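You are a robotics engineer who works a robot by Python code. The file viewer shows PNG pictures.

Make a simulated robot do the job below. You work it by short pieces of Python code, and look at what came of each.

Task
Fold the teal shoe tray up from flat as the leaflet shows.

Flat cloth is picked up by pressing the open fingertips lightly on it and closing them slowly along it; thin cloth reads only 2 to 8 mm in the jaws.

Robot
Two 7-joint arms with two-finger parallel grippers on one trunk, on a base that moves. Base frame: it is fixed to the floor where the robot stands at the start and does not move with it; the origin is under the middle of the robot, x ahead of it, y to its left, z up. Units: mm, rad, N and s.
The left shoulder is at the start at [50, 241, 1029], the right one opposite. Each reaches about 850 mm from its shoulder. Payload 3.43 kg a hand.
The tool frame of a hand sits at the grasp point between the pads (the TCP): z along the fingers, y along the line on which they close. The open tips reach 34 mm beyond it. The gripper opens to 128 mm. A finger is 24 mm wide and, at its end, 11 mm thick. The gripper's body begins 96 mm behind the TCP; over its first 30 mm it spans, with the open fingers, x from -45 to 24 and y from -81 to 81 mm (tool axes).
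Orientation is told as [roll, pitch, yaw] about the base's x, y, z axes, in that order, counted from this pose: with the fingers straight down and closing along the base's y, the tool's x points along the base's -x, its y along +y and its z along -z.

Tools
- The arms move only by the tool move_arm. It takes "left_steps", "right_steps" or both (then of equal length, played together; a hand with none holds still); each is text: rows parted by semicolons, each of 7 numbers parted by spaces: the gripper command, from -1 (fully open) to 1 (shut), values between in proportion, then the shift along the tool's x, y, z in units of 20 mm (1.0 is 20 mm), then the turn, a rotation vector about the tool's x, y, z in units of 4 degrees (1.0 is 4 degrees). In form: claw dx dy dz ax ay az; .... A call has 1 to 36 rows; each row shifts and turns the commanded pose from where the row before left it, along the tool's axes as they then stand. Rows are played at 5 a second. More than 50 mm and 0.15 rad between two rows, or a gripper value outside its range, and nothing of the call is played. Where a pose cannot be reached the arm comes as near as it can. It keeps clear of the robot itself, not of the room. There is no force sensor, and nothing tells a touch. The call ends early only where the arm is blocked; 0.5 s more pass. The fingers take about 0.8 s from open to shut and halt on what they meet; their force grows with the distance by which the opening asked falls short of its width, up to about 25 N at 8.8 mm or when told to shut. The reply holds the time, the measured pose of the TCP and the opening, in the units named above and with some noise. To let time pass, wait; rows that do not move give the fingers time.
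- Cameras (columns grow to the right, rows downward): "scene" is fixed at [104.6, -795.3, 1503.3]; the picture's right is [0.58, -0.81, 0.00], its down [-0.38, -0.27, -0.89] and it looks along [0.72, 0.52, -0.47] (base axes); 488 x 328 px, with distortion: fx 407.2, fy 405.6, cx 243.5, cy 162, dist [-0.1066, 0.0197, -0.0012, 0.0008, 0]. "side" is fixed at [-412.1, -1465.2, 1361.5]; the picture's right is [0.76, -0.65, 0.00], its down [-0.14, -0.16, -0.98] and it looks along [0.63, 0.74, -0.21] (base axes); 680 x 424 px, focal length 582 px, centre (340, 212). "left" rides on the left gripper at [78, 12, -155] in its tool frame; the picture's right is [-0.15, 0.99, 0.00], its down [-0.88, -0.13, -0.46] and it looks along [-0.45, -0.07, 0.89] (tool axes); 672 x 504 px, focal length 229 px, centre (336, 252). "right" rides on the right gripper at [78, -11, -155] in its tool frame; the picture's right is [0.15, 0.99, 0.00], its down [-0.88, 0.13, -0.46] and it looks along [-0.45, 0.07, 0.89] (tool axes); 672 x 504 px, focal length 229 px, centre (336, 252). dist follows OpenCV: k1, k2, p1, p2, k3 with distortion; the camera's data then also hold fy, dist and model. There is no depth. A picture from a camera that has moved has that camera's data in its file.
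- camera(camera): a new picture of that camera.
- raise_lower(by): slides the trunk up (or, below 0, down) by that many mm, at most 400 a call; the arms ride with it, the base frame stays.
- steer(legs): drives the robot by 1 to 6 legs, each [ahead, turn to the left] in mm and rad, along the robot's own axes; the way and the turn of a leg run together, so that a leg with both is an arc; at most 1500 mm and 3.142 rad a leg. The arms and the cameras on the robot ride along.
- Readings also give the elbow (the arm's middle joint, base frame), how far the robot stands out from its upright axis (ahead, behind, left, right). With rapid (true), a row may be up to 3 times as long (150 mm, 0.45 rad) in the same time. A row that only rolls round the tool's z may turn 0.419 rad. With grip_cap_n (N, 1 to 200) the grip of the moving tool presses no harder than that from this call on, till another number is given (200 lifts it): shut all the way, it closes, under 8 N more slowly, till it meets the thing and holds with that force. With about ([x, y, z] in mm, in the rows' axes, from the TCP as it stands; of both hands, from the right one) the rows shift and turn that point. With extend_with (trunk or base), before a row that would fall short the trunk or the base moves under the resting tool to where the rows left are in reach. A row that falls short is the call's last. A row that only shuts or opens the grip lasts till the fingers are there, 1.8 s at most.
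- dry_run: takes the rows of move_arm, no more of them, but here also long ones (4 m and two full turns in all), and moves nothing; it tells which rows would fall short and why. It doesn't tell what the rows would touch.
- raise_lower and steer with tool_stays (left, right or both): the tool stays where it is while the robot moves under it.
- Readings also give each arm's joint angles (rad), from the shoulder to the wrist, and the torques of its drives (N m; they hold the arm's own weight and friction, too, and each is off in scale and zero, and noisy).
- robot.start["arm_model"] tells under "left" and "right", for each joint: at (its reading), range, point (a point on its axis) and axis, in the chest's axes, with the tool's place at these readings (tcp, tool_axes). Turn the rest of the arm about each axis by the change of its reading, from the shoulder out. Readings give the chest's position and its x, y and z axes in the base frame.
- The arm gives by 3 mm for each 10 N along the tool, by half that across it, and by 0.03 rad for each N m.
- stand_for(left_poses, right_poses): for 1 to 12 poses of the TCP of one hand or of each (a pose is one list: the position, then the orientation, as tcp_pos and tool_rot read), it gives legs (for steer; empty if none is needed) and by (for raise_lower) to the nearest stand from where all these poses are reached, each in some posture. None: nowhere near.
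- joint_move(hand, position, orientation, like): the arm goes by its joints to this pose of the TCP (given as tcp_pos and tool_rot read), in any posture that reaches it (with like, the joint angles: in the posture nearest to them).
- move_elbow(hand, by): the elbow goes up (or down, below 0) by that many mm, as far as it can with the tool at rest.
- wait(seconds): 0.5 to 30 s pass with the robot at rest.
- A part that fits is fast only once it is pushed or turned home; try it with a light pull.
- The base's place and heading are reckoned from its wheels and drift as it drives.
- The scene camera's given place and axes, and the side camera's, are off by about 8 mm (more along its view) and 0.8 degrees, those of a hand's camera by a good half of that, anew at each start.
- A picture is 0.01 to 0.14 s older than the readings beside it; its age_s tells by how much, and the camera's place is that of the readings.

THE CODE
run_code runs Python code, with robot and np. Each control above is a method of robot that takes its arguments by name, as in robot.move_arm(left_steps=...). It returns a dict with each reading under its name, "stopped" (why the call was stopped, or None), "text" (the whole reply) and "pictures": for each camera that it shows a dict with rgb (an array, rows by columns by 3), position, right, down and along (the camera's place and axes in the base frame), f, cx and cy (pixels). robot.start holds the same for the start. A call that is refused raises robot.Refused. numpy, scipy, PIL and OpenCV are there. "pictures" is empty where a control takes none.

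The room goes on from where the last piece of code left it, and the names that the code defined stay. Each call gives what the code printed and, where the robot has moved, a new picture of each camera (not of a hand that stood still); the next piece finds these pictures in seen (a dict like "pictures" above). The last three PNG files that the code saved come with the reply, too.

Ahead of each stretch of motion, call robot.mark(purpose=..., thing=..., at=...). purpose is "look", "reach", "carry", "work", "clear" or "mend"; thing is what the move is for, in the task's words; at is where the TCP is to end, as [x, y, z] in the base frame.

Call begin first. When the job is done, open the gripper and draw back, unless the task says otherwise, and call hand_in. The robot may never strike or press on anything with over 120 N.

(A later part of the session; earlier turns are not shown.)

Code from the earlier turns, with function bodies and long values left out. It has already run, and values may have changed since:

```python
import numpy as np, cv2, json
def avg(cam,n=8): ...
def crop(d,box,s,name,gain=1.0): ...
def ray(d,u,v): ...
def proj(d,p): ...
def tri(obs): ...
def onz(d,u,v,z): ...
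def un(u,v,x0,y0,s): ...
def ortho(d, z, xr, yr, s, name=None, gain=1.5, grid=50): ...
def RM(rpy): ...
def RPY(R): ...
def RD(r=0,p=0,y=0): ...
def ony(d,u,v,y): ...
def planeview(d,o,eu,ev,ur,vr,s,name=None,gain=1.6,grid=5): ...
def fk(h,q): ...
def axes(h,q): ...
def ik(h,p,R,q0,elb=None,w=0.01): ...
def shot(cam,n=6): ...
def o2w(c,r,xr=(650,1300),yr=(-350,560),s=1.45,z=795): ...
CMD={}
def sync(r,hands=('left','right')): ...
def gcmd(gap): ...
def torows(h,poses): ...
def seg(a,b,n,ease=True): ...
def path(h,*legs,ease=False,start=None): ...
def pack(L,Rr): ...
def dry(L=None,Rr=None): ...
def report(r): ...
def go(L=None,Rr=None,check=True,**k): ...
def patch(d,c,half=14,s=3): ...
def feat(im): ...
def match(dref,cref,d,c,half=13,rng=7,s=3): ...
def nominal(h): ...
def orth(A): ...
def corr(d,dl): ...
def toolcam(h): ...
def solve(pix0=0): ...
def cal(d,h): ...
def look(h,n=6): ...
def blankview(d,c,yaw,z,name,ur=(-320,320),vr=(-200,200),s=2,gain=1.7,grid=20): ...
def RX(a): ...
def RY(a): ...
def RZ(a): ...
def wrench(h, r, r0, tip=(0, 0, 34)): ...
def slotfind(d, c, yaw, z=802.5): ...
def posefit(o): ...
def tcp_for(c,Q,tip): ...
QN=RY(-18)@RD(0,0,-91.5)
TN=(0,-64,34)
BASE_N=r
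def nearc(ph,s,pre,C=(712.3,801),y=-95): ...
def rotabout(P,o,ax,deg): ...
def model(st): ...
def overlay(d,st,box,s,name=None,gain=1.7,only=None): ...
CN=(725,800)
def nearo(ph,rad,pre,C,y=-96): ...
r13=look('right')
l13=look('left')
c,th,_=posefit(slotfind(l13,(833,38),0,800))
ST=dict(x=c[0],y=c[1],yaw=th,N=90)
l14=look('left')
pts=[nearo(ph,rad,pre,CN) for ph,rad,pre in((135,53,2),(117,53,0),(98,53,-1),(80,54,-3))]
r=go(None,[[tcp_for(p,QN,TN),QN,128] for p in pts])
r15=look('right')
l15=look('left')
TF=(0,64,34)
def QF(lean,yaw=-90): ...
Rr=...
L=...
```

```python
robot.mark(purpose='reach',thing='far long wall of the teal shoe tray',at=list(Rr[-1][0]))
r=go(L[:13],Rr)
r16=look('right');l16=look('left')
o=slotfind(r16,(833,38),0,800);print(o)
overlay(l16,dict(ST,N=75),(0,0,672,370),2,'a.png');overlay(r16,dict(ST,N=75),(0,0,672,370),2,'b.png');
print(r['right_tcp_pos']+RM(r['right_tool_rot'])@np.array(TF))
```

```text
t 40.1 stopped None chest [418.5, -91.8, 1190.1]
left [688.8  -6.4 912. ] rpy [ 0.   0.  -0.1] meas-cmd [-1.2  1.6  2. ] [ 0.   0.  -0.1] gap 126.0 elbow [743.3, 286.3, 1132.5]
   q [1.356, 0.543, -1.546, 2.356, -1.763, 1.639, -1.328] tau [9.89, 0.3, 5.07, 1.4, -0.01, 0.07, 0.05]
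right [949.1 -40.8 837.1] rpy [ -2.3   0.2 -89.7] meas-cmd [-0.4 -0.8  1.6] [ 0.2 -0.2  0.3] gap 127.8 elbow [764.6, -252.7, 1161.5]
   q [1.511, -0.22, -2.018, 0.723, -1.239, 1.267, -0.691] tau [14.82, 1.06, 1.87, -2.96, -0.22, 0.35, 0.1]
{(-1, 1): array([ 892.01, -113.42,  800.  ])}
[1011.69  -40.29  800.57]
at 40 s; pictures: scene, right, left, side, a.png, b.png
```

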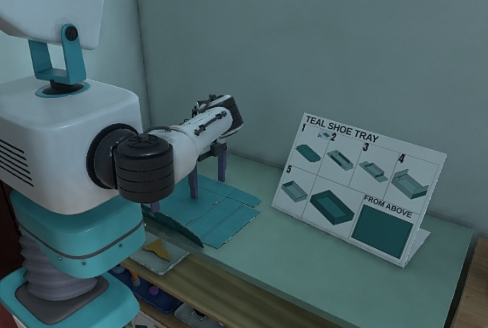

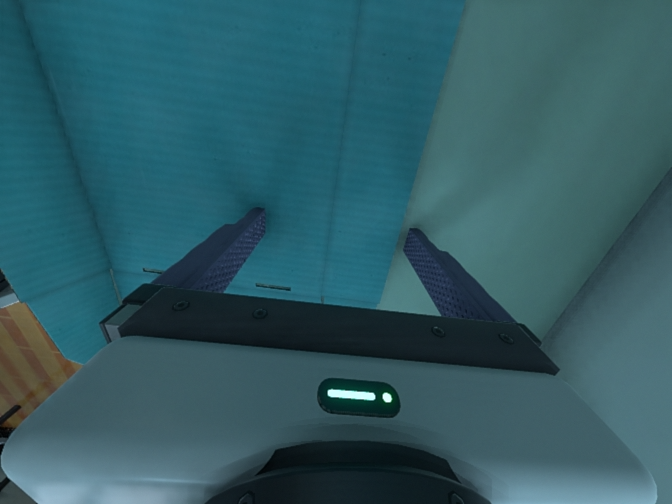

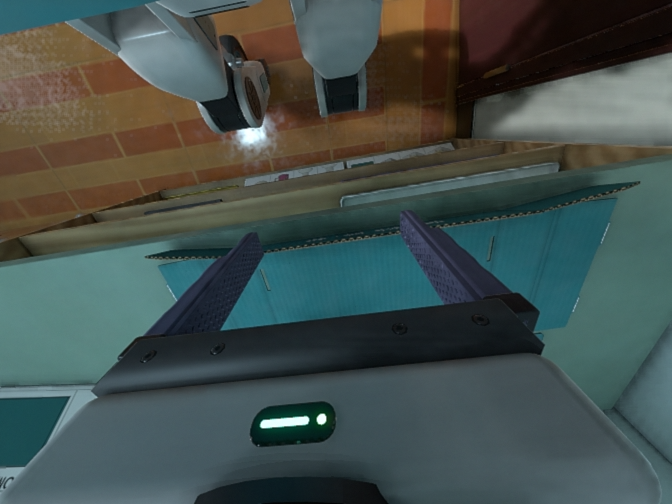

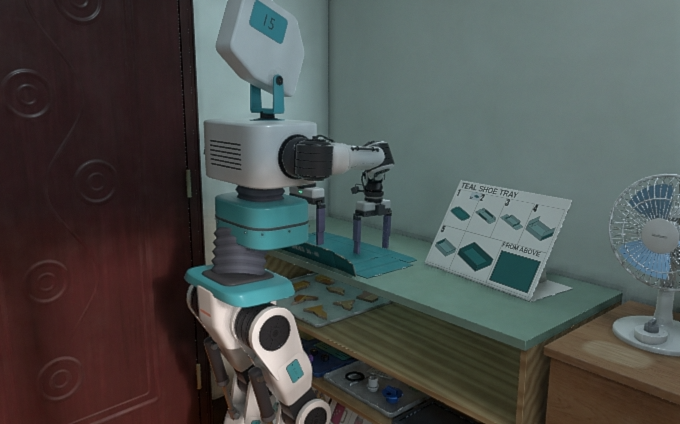

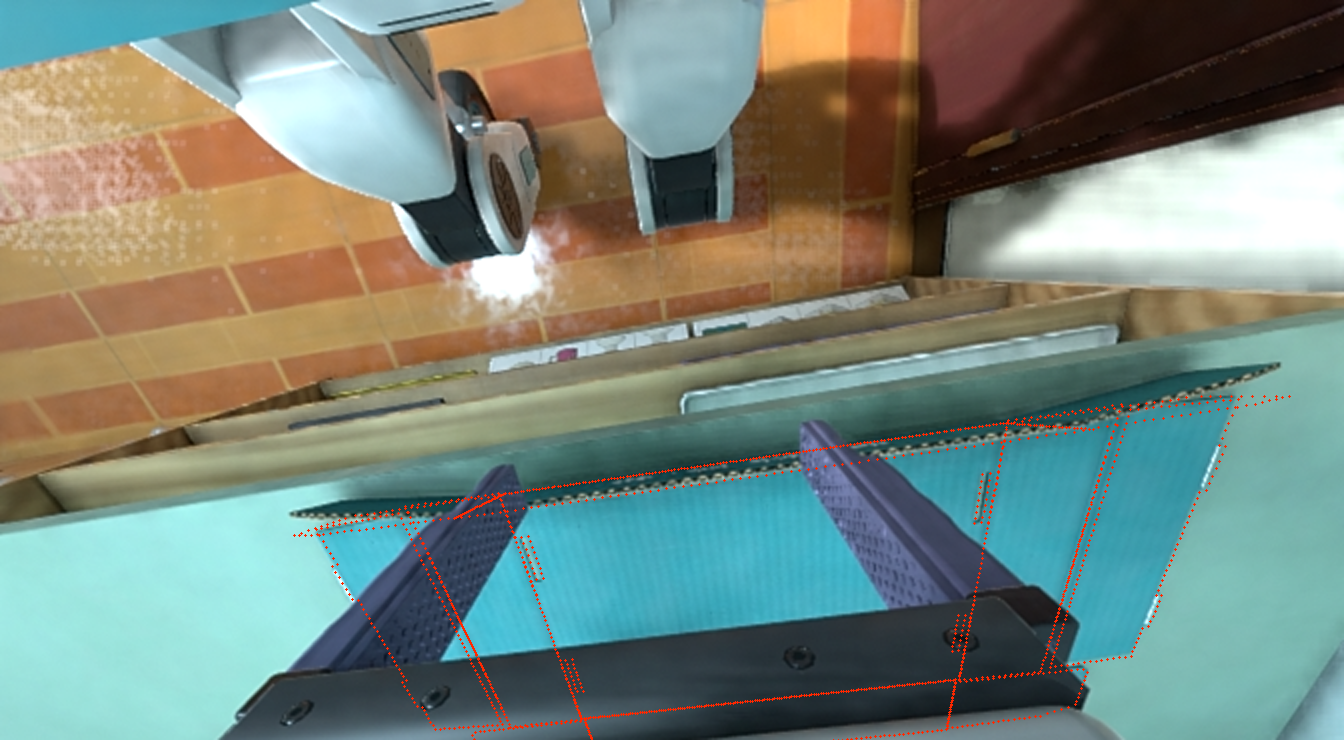

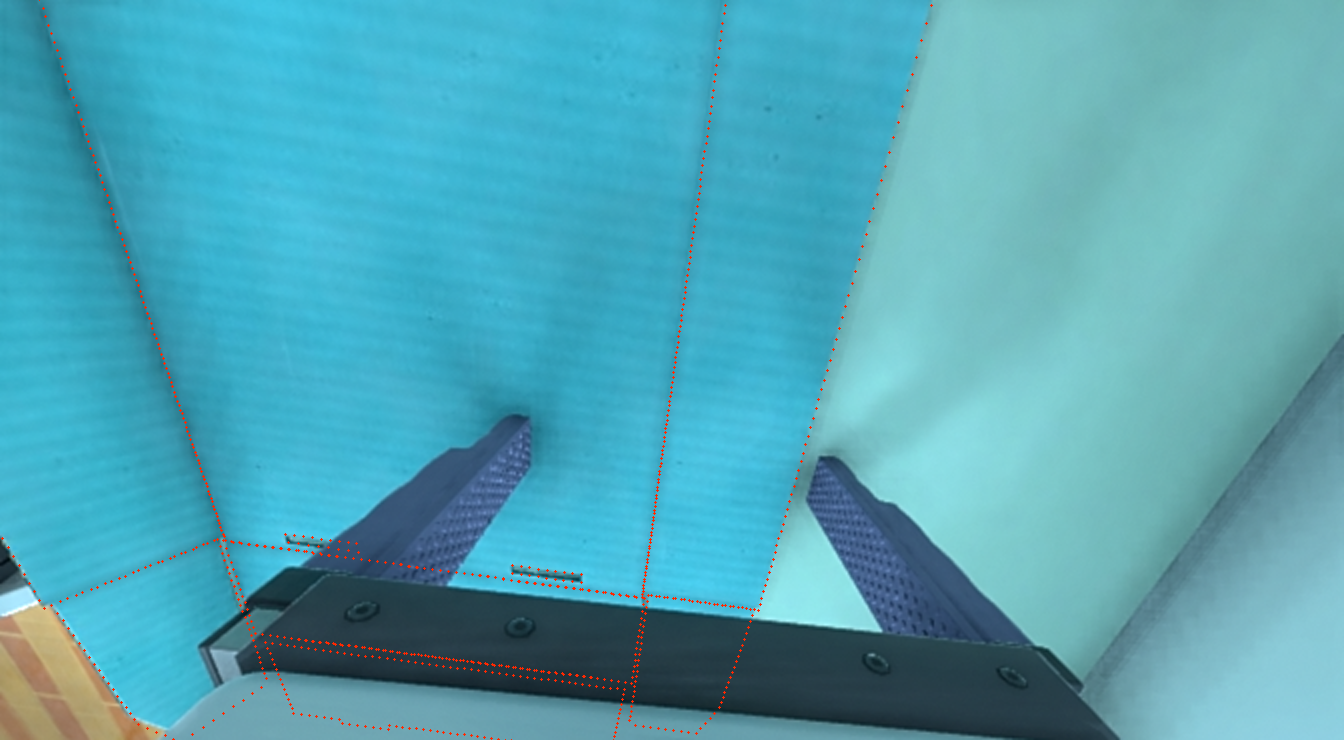

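```python
print([onz(l16,*un(u,v,0,0,2),797) for u,v in((0,533),(300,482),(1344,310))])
BASE_F=r
robot.mark(purpose='work',thing='far long wall of the teal shoe tray',at=list(tcp_for((974,-40,800),QF(3.5),TF)))
L=path('left',((684,-15,890),None,128,2),((684,-15,826),None,128,4))
Rr=[list(CMD['right'])]*5+path('right',(tcp_for((1004,-40,798.7),QF(2.5),TF),None,128,1),(tcp_for((980,-40,798.7),QF(2.5),TF),None,128,4),(tcp_for((970,-40,798.5),QF(3.5),TF),QF(3.5),128,3))
r=go(L,Rr)
print(wrench('right',r,BASE_F,TF),wrench('left',r,BASE_F))
print(r['right_tcp_pos']+RM(r['right_tool_rot'])@np.array(TF))
r17=look('right');l17=look('left')
ST=dict(x=806,y=37,yaw=0,N=90,NL=-12,NR=-12)
overlay(l17,ST,(0,0,672,370),2,'a.png');overlay(r17,ST,(0,0,672,370),2,'b.png');
```

```text
[array([ 703.24, -468.59,  797.  ]), array([ 698.33, -245.92,  797.  ]), array([687.88, 364.08, 797.  ])]
t 43.0 stopped None chest [419.2, -92.0, 1188.5]
left [682.  -12.8 832.1] rpy [ 1.7 -0.3 -0.8] meas-cmd [-2.   2.2  6.1] [ 1.7 -0.4 -0.8] gap 125.5 elbow [734.6, 275.1, 1089.5]
   q [1.215, 0.492, -1.723, 2.267, -2.016, 1.56, -1.339] tau [7.89, 2.2, 2.66, -0.21, -0.98, -0.71, 0.28]
right [913.5 -42.9 837.6] rpy [ -2.5   0.1 -90.4] meas-cmd [ 5.3 -2.9  1.3] [ 0.1 -1.  -0.4] gap 127.9 elbow [772.8, -274.3, 1185.2]
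   q [1.587, -0.138, -2.058, 1.002, -1.236, 1.196, -0.515] tau [11.37, -3.16, 4.73, 1.94, 2.79, 1.12, -0.15]
[12.44 -3.36 -2.95] [-2.68  3.04 14.99]
[975.98 -43.31 800.88]
at 43 s; pictures: scene, right, left, side, a.png, b.png
```

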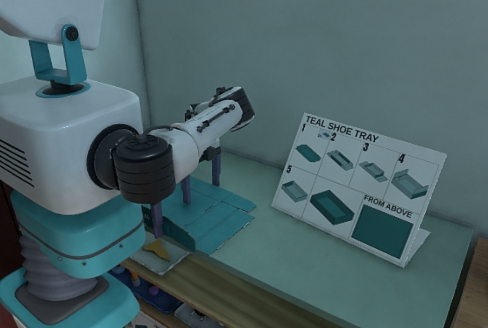

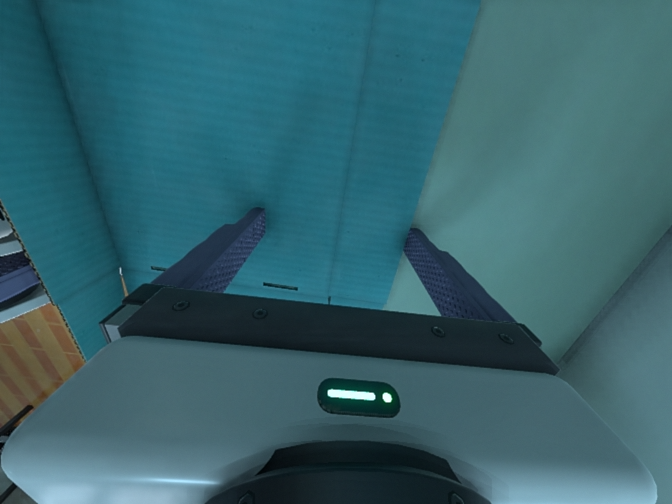

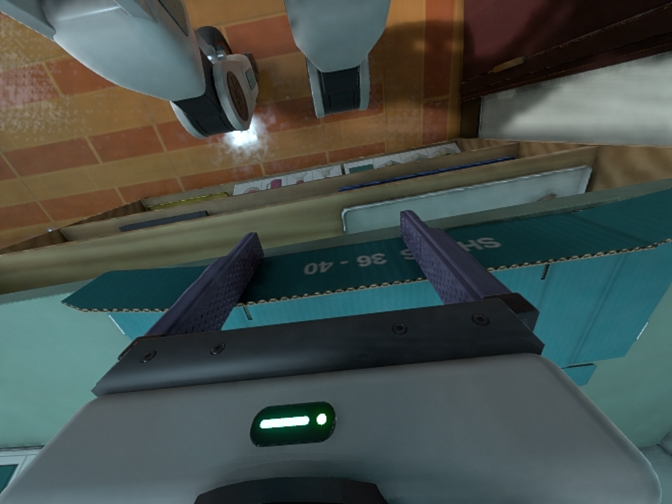

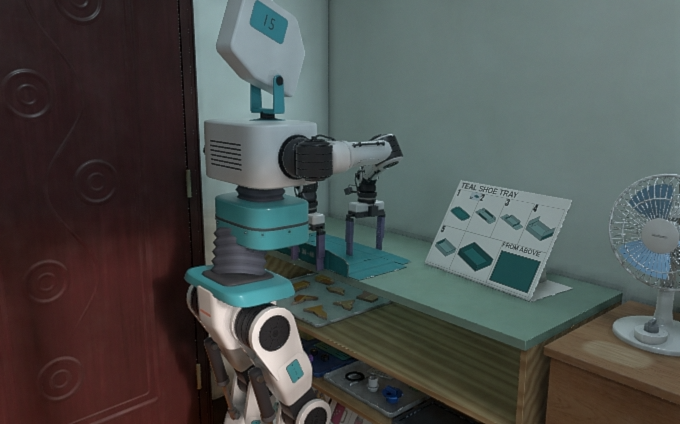

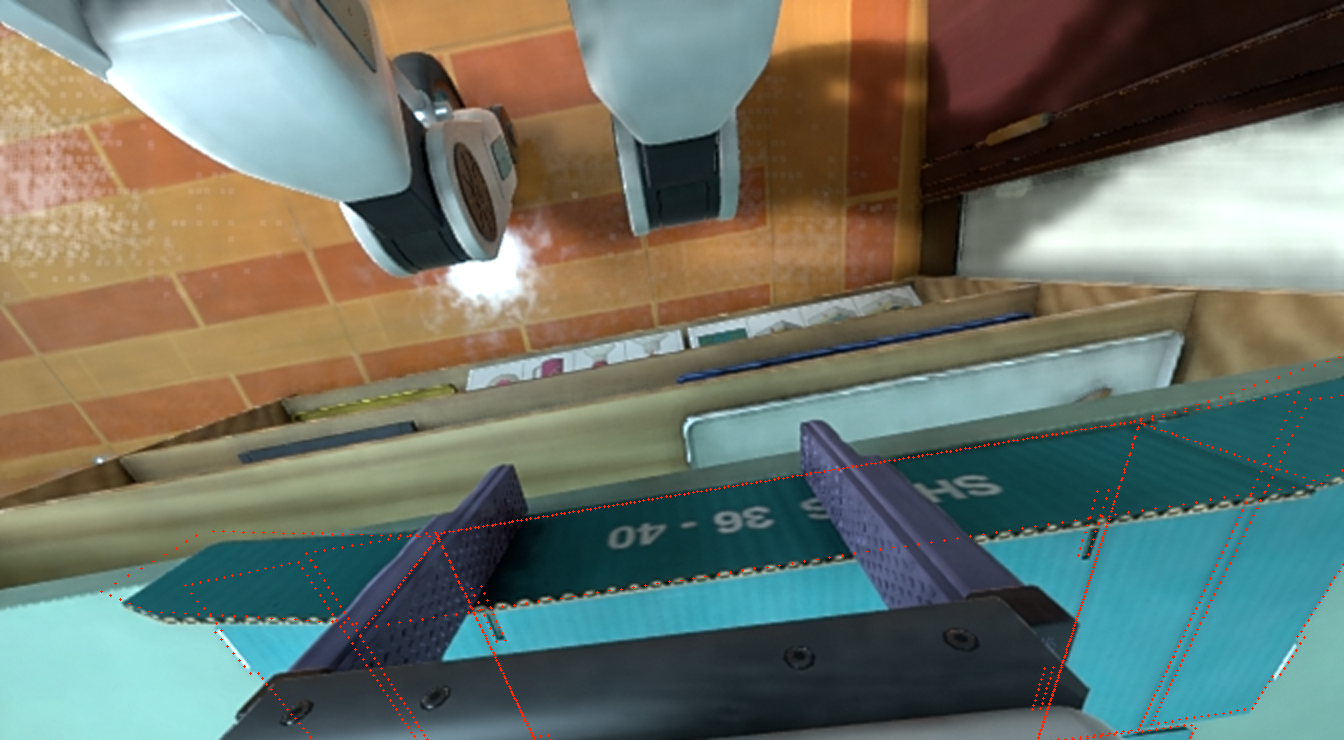

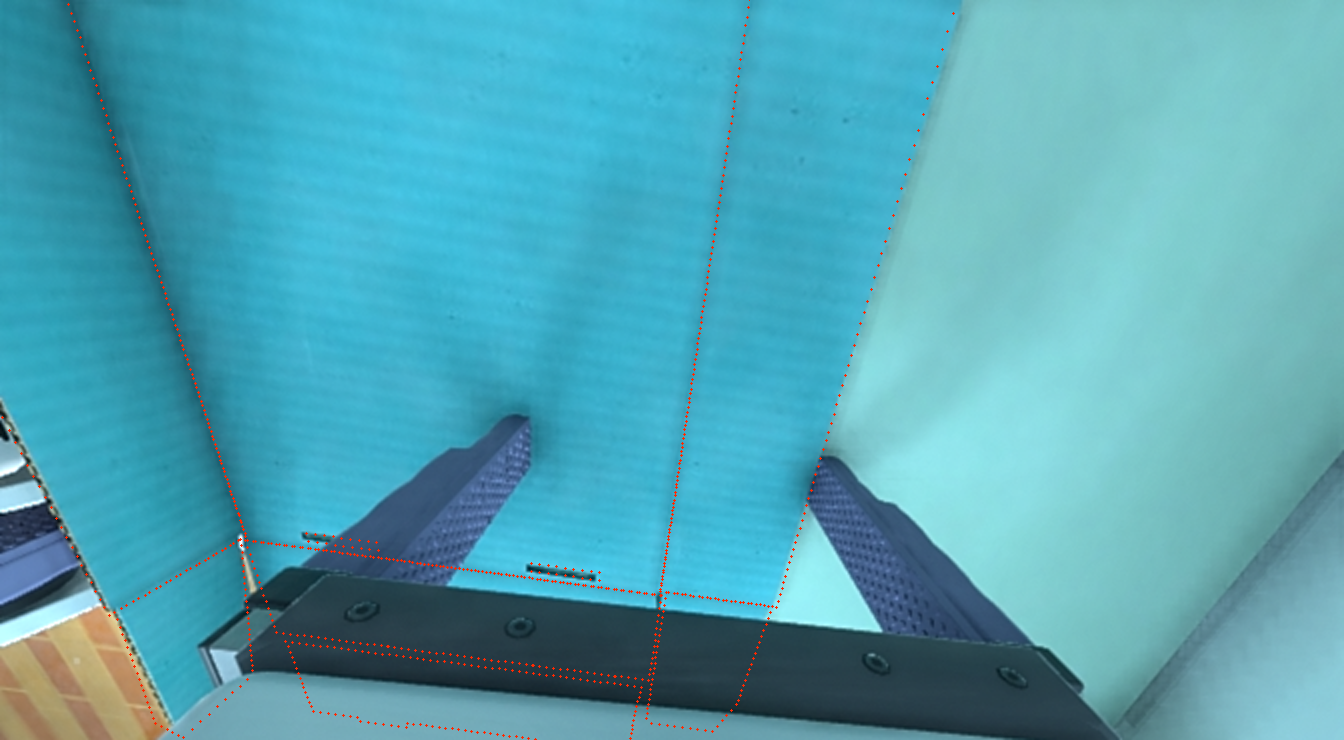

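```python
L=path('left',((684,-15,832),None,128,2))
Rr=[]
for h,pre,lean in((3,1,3.7),(9,2.5,4),(17,4,4.2),(25,5,4.3),(33,5,4.3)):
    sh=62.5-np.sqrt(62.5**2-h*h)
    Rr.append([tcp_for((970-pre-sh,-40,798.5+h),QF(lean),TF),QF(lean),128])
robot.mark(purpose='work',thing='far long wall of the teal shoe tray',at=list(Rr[-1][0]))
r=go(L,Rr)
print(wrench('right',r,BASE_F,TF),wrench('left',r,BASE_F))
print(r['right_tcp_pos']+RM(r['right_tool_rot'])@np.array(TF))
r18=look('right');l18=look('left')
ST=dict(x=805,y=37,yaw=0,N=90,NL=-10,NR=-10,F=30)
overlay(r18,ST,(0,0,672,370),2,'b.png');
```

```text
t 44.4 stopped None chest [419.0, -91.6, 1188.5]
left [674.8 -12.9 831.3] rpy [ 0.5  1.5 -1. ] meas-cmd [-9.2  2.1 -0.7] [ 0.5  1.5 -1. ] gap 126.0 elbow [738.2, 281.2, 1085.7]
   q [1.208, 0.513, -1.719, 2.278, -1.997, 1.539, -1.353] tau [15.33, 2.92, 9.04, -2.22, -3.94, 0.56, 0.25]
right [904.6 -43.2 873.8] rpy [ -2.5   0.1 -90.4] meas-cmd [10.3 -3.2  3.6] [ 0.1 -1.8 -0.4] gap 128.0 elbow [775.0, -290.3, 1212.6]
   q [1.67, -0.098, -2.025, 1.115, -1.218, 1.225, -0.457] tau [8.82, -3.74, 4.82, 3.51, 3.94, 1.68, -0.08]
[17.06 -2.73 -1.42] [-14.45   1.4   -0.84]
[967.08 -43.61 837.08]
at 44 s; pictures: scene, right, left, side, b.png
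```

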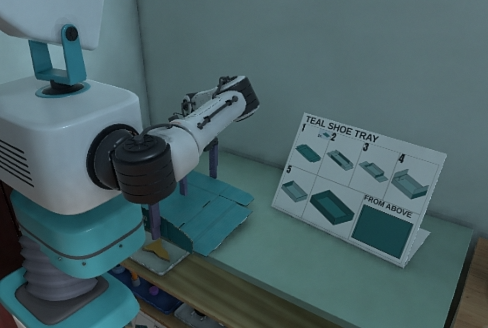

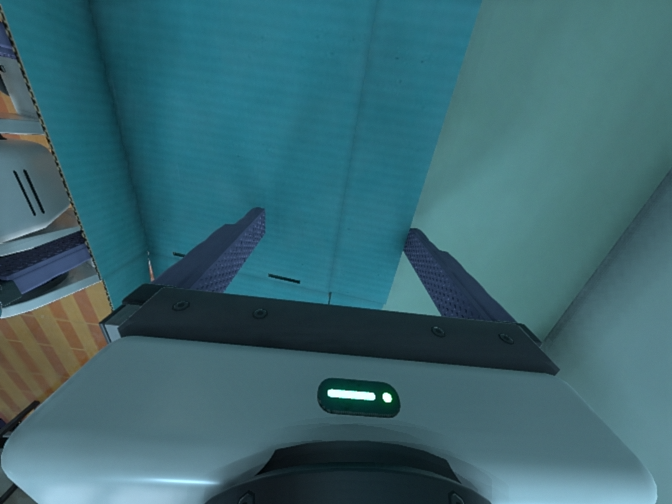

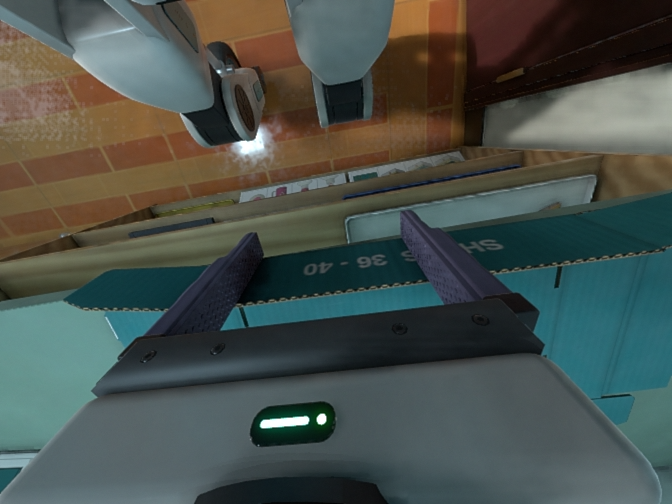

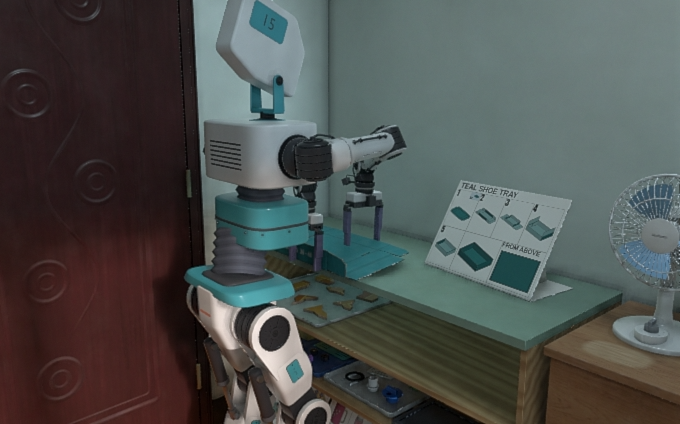

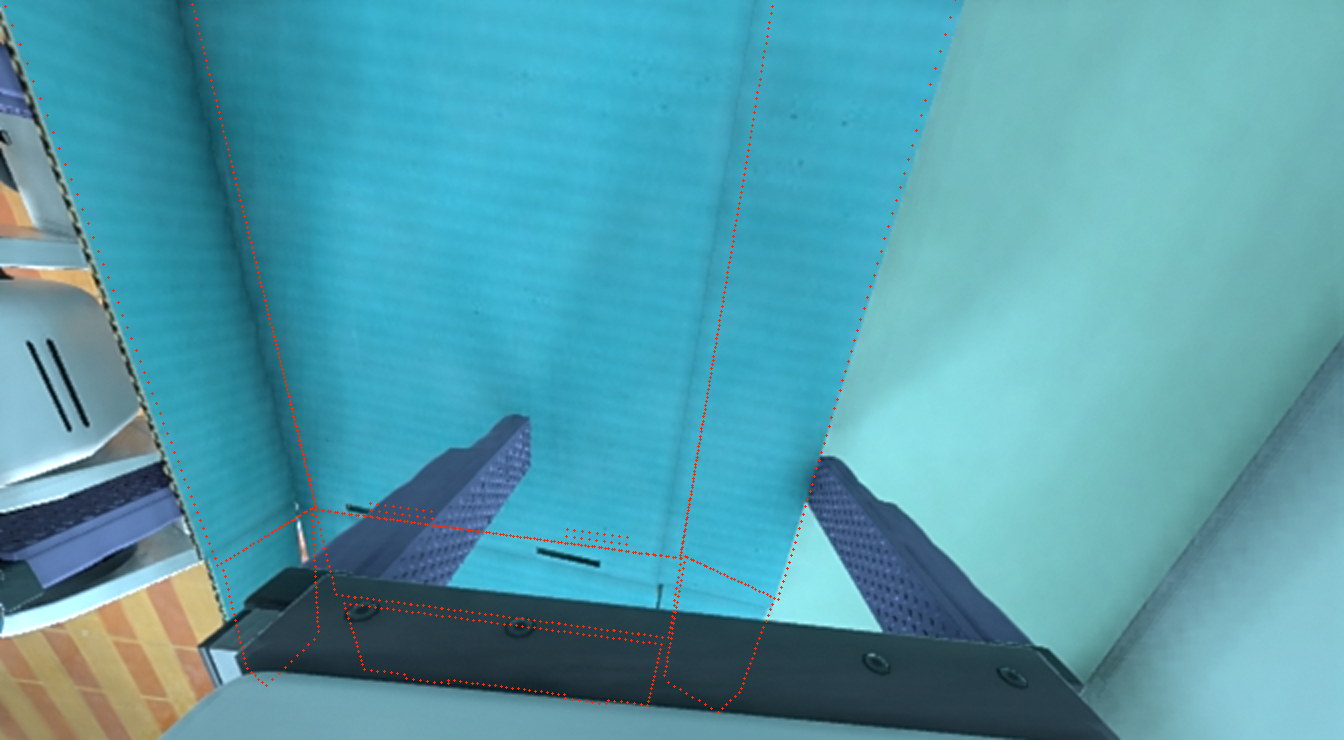

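```python
c0=CMD['right'][0]+CMD['right'][1]@np.array(TF)
Rr=[[tcp_for(c0+np.array([dx,0,dz]),QF(lean),TF),QF(lean),128] for dx,dz,lean in((0,0,1),(0,0,-3),(-1.5,0,-6),(-3.5,.5,-8.5),(-5.5,1,-10))]
robot.mark(purpose='work',thing='far long wall of the teal shoe tray',at=list(Rr[-1][0]))
r=go(None,Rr)
print(wrench('right',r,BASE_F,TF),wrench('left',r,BASE_F))
print(r['right_tcp_pos']+RM(r['right_tool_rot'])@np.array(TF))
r19=look('right');l19=look('left')
ST=dict(x=800,y=37,yaw=0,N=90,NL=-10,NR=-10,F=35)
overlay(r19,ST,(0,0,672,370),2,'b.png');
```

```text
t 45.7 stopped None chest [418.7, -91.5, 1188.4]
left [683.  -12.4 832.2] rpy [ 0.   0.4 -0.2] meas-cmd [-1.   2.6  0.2] [ 0.   0.4 -0.2] gap 126.0 elbow [731.5, 282.2, 1087.2]
   q [1.211, 0.518, -1.712, 2.272, -2.009, 1.536, -1.351] tau [10.17, 0.76, 5.39, 2.47, -0.53, 0.17, 0.01]
right [880.  -41.5 857.5] rpy [ 10.1   0.2 -90.2] meas-cmd [-1.1 -1.5  2.6] [ 0.2 -0.1 -0.2] gap 127.9 elbow [773.0, -289.7, 1238.3]
   q [1.768, -0.089, -2.142, 1.445, -1.466, 1.002, -0.08] tau [12.71, 1.9, 4.29, -3.38, -0.09, 0.12, -0.03]
[ 1.46 -1.2  -1.95] [-1.42 -0.   -1.76]
[948.96 -41.63 835.23]
at 46 s; pictures: scene, right, left, side, b.png
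```

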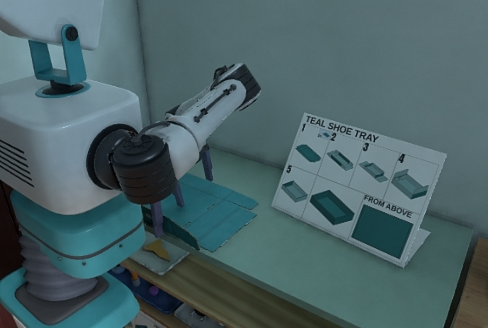

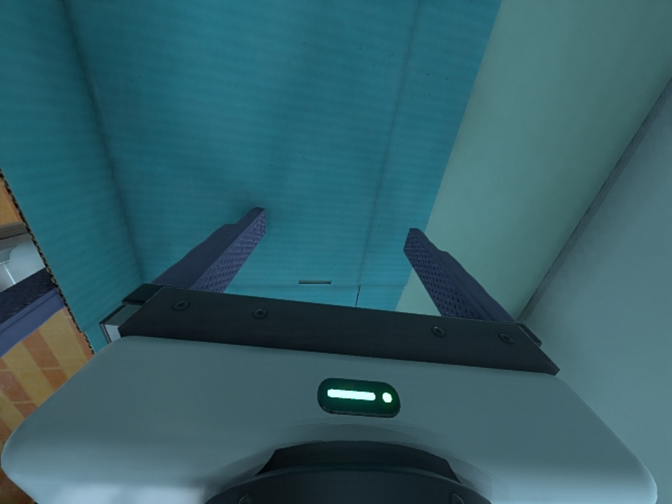

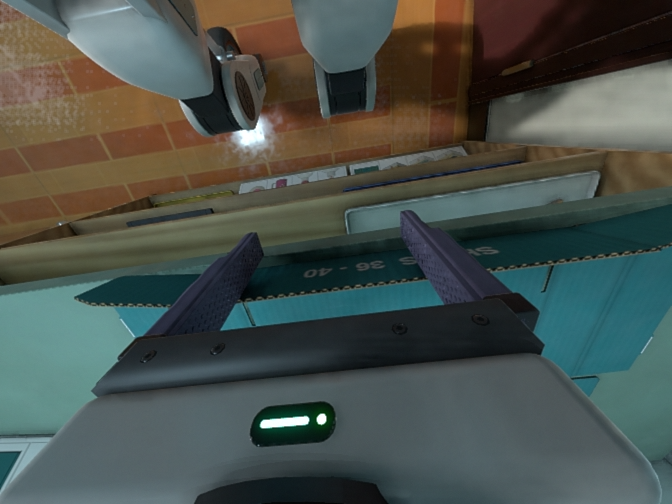

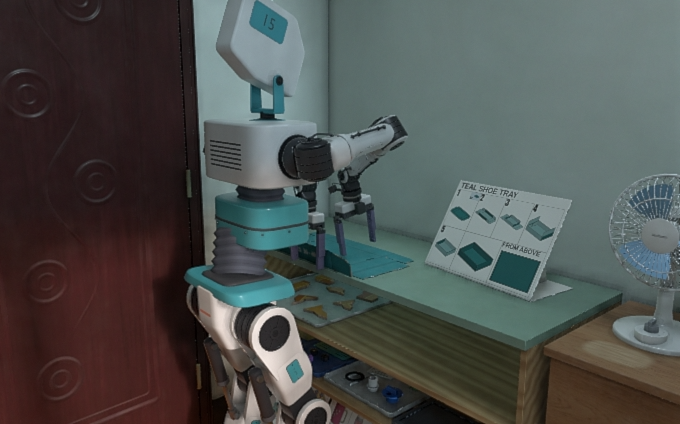

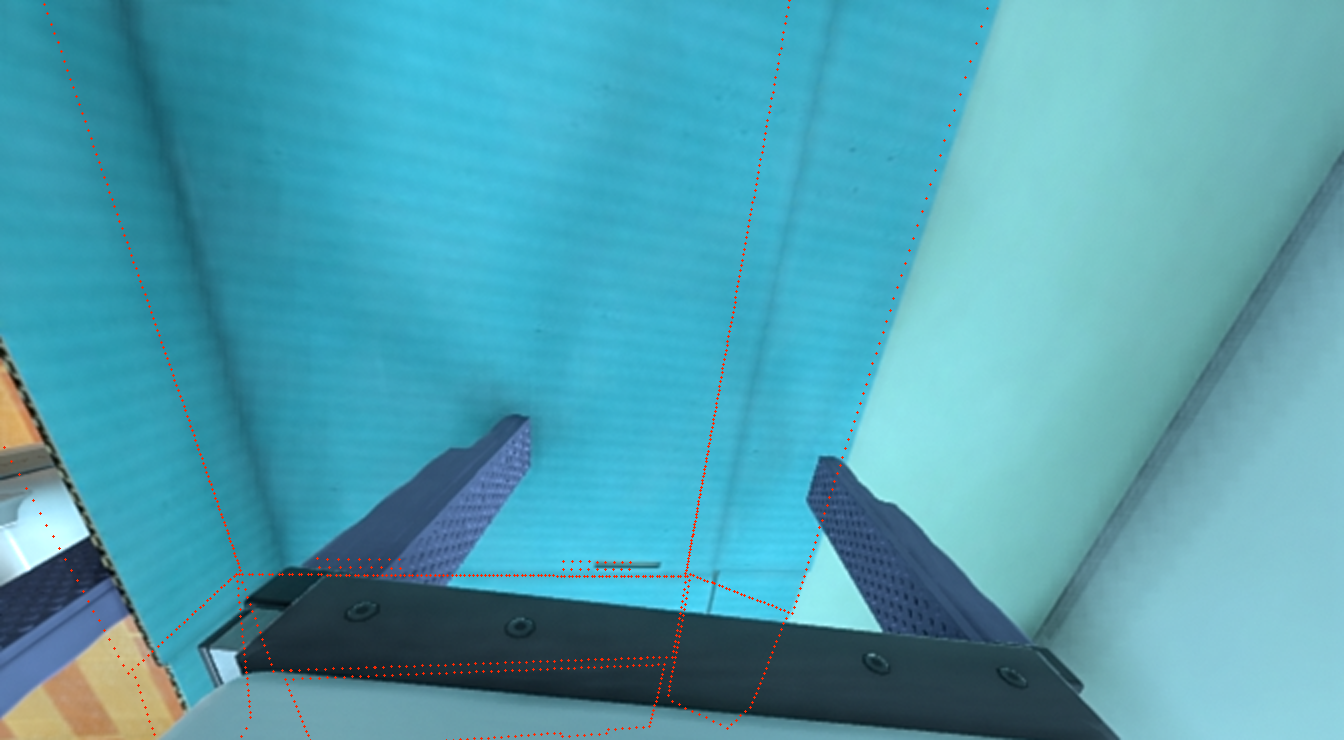

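```python
def P2(d,u,v,z=800,s=2,x0=0,y0=0): return onz(d,*un(u,v,x0,y0,s),z)
print('slot',P2(r19,628,565),'edge',P2(r19,1000,0),P2(r19,803,600),'crease',P2(r19,833,0),P2(r19,718,572))
s19=shot('side',8);crop(s19,(170,170,420,424),4,'a.png',1.6)
print('hip',ony(s19,293,290,-93-150),'bellows',ony(s19,262,258,-93-60),'knee',ony(s19,330,412,-93-150))
o=slotfind(r19,(815,37),0,800);print(o)
ST=dict(x=815,y=37,yaw=0,N=80,NL=-10,NR=-10,F=0)
overlay(l19,ST,(0,100,672,400),2,'b.png');
```

```text
slot [ 875.18 -113.11  800.  ] edge [988.64 138.83 800.  ] [ 989.38 -138.8   800.  ] crease [924.76 125.92 800.  ] [ 928.61 -117.48  800.  ]
hip [ 459.74 -243.    822.22] bellows [ 421.49 -153.    899.18] knee [ 587.3 -243.   407.5]
{(-1, 1): array([ 873.84, -112.76,  800.  ])}
at 46 s; pictures: a.png, b.png
```

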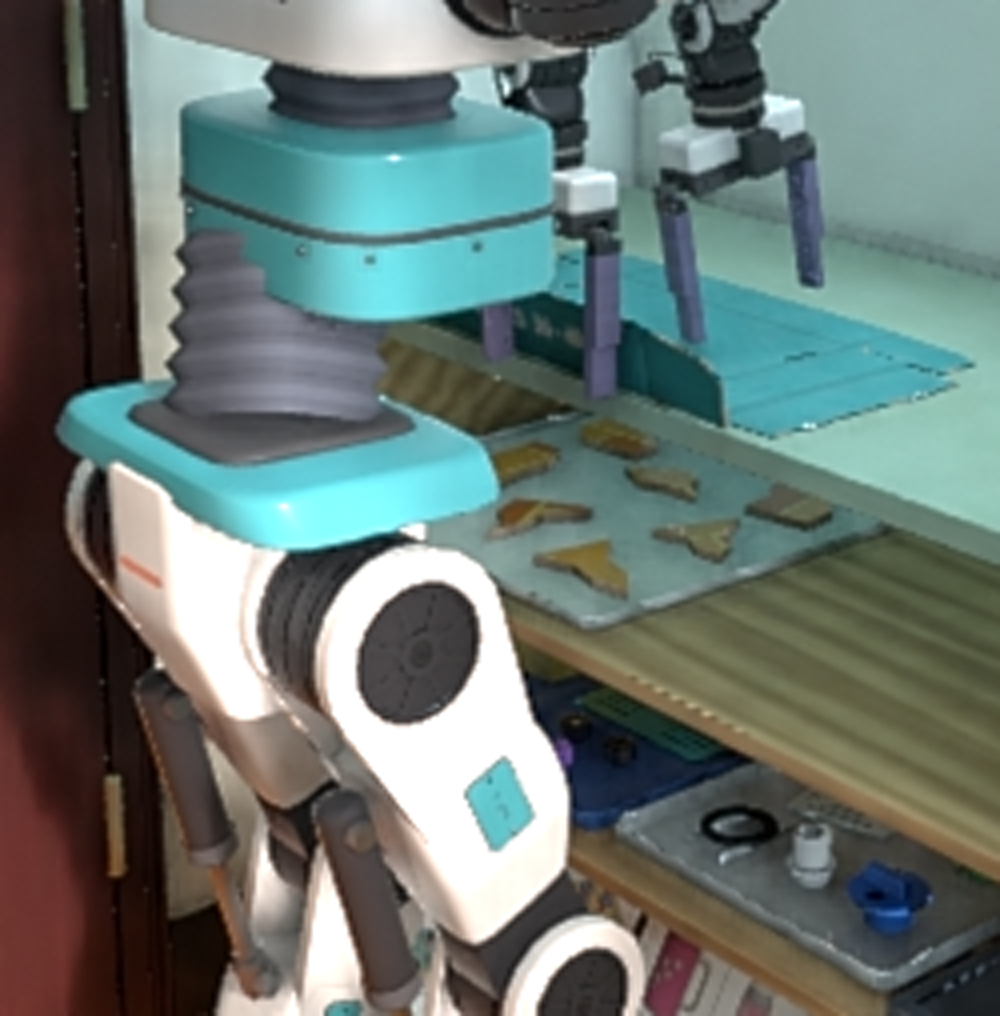

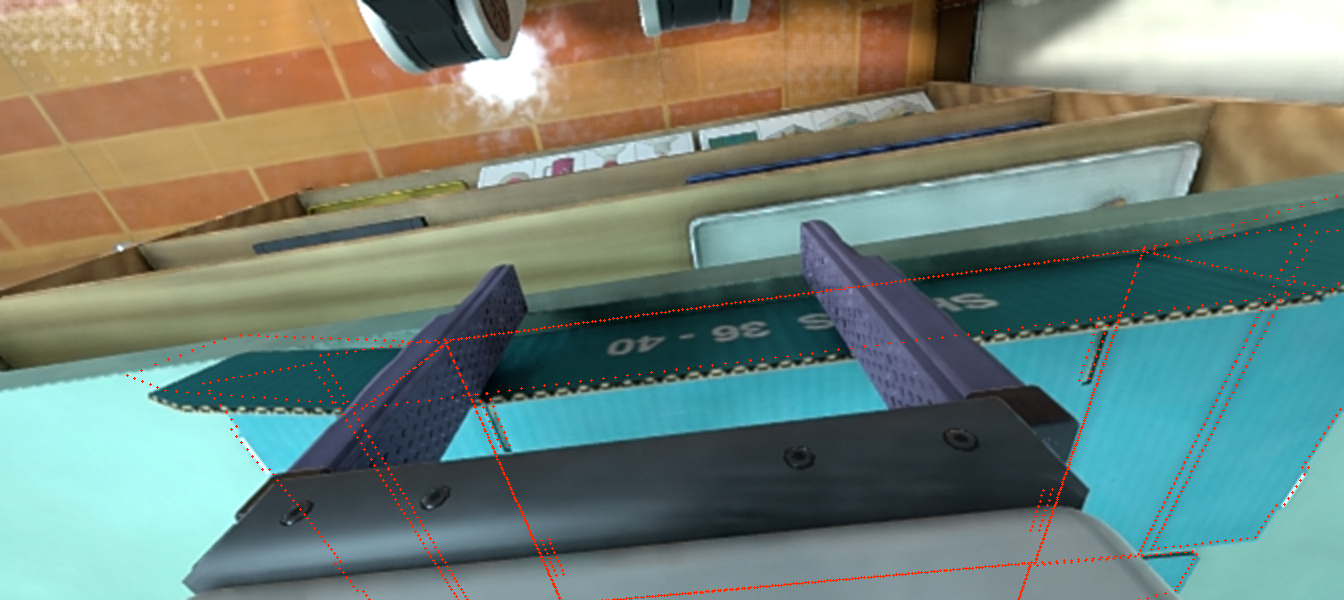

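```python
blankview(r19,(817,37),0.8,800,'a.png',ur=(-120,200),vr=(-200,-20),s=4,grid=10);
s19=shot('scene',12);crop(s19,(130,160,280,260),8,'b.png',2)
blankview(l19,(817,37),0.8,800,'c.png',ur=(-320,-100),vr=(-180,120),s=3,grid=10);
```

```text
at 46 s; pictures: a.png, b.png, c.png
```

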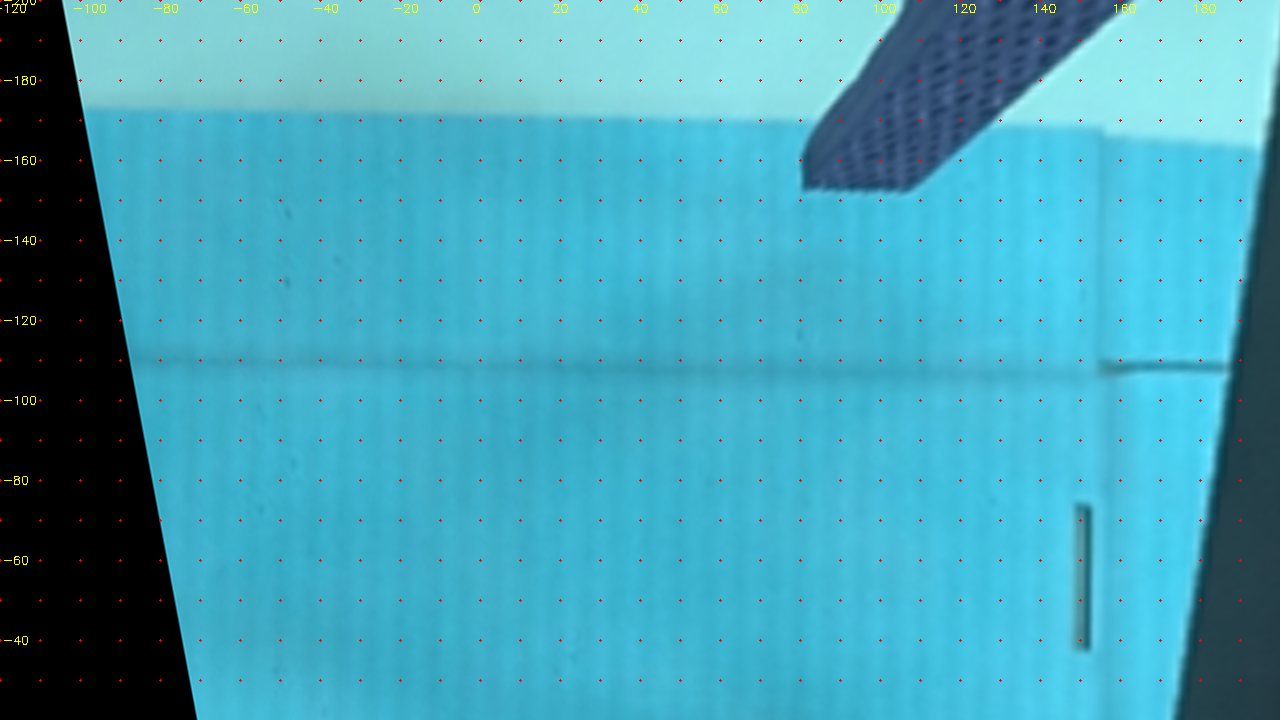

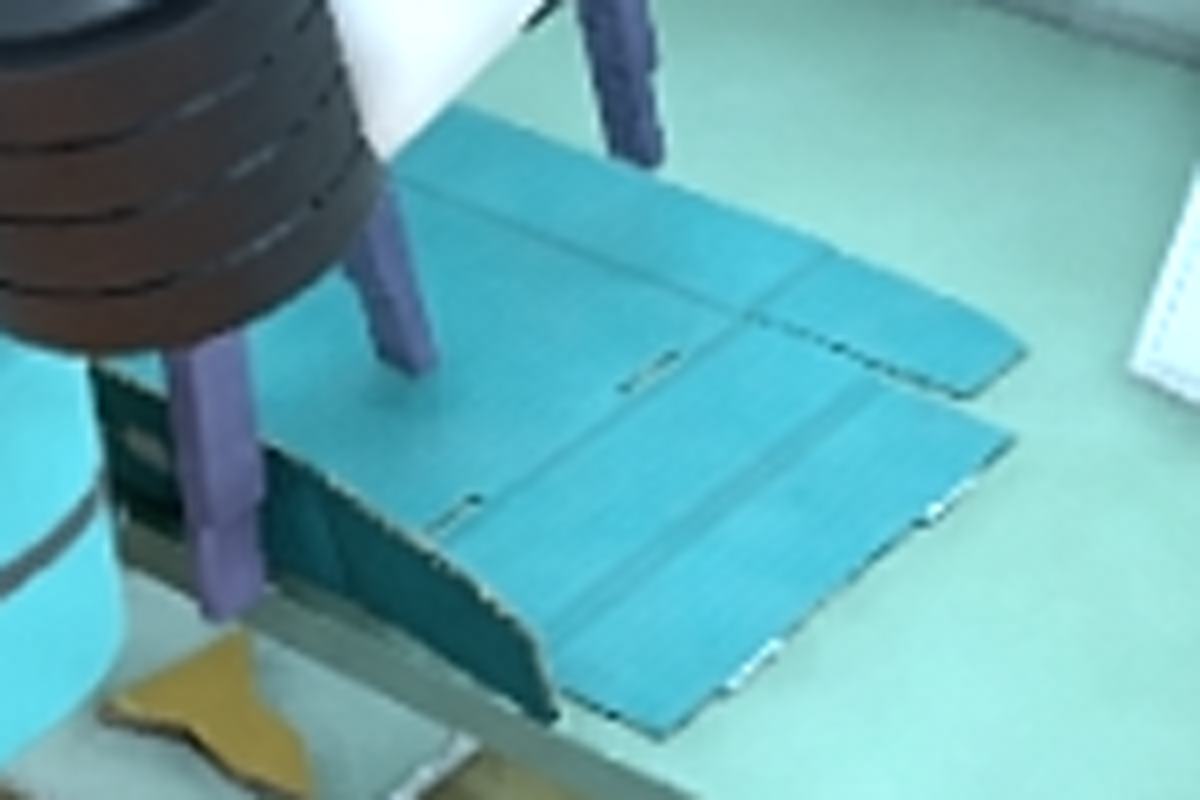

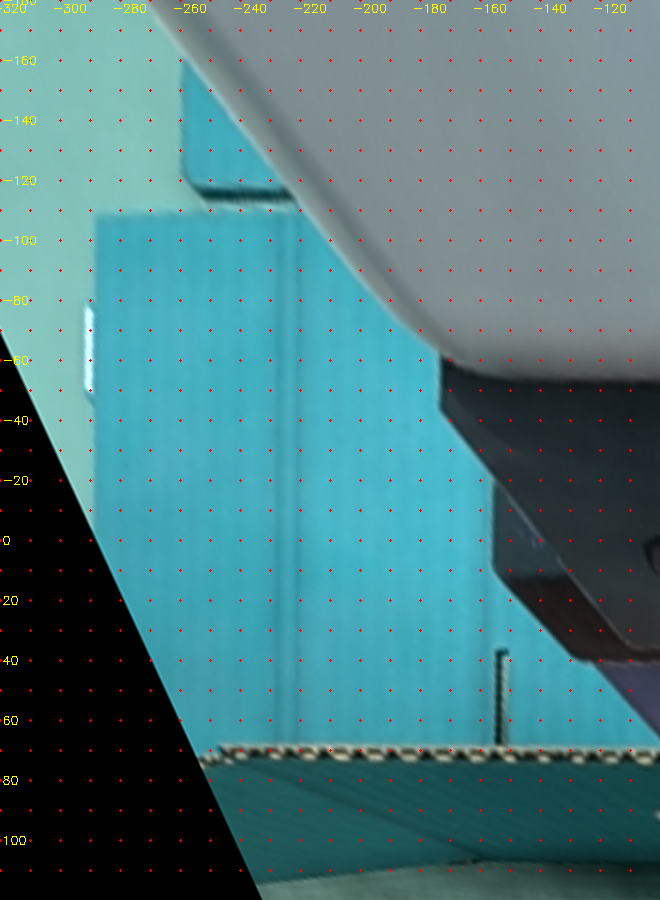

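```python
def spinpose(th,c):
    return [np.array([c[0],c[1],0])+RZ(th)@np.array([0,-77,831.]),RD(0,0,th),110]
robot.mark(purpose='mend',thing='teal shoe tray',at=[817,-39,837])
L=path('left',((681,-15,860),None,128,1),((682,-16,905),None,124,2),((715,-22,914),None,120,2),((810,-38,895),None,110,4),((817,-39,848),None,110,2),((817,-39,831),None,110,3))
Rr=path('right',((876,-70,905),QF(-11),128,2),((800,-240,935),QF(-15),128,6),((770,-255,935),QF(-17),128,3))
r=go(L,Rr)
robot.mark(purpose='carry',thing='teal shoe tray',at=[902,50,837])
L=[]
for i in range(1,14):
    th=90*(i-0.6)/12.4 if i>1 else 3
    t=min(1,i/8);L.append(spinpose(th,(817+8*t,38+12*t)))
if r and not r['stopped']:
    r=go(L,None)
    l20=look('left');r20=look('right')
    ST=dict(x=825,y=50,yaw=90,N=75,NL=-10,NR=-10,F=0)
    overlay(l20,ST,(0,0,672,370),2,'a.png');
```

```text
t 49.1 stopped None chest [418.5, -92.7, 1189.8]
left [816.1 -37.2 837.2] rpy [ 0.  -0.3 -0.1] meas-cmd [-0.9  1.8  6.2] [-0.  -0.3 -0.1] gap 110.0 elbow [752.4, 254.2, 1106.1]
   q [1.286, 0.421, -1.62, 1.81, -1.866, 1.475, -1.723] tau [8.95, -0.66, 3.06, 0.65, -0.13, -0.44, 0.05]
right [ 768.4 -256.2  936.3] rpy [ 17.2   0.1 -90.1] meas-cmd [-1.6 -1.2  1.3] [ 0.1 -0.2 -0.1] gap 127.9 elbow [686.3, -522.4, 1305.0]
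   q [2.093, 0.686, -2.229, 2.44, -1.866, 1.107, 0.185] tau [8.38, -1.46, 3.07, -1.79, -0.41, 0.05, 0.03]
t 52.0 stopped None chest [418.7, -93.1, 1189.5]
left [902.8  47.9 837. ] rpy [ 0.   0.3 89.6] meas-cmd [ 0.8 -2.1  6. ] [-0.3  0.  -0.4] gap 109.9 elbow [730.6, 296.8, 1095.2]
   q [1.218, 0.564, -1.447, 1.581, -1.864, 1.501, -0.559] tau [8.82, 3.96, 2.45, -0.05, -0.95, 0.66, 0.17]
right [ 768.5 -256.5  936. ] rpy [ 17.2   0.1 -90.1] meas-cmd [-1.5 -1.5  1. ] [ 0.1 -0.2 -0.1] gap 127.9 elbow [686.3, -522.4, 1305.0]
   q [2.094, 0.686, -2.229, 2.44, -1.866, 1.107, 0.185] tau [9.24, -0.96, 3.18, -1.54, -0.26, 0.1, -0.01]
at 52 s; pictures: scene, right, left, side, a.png
```

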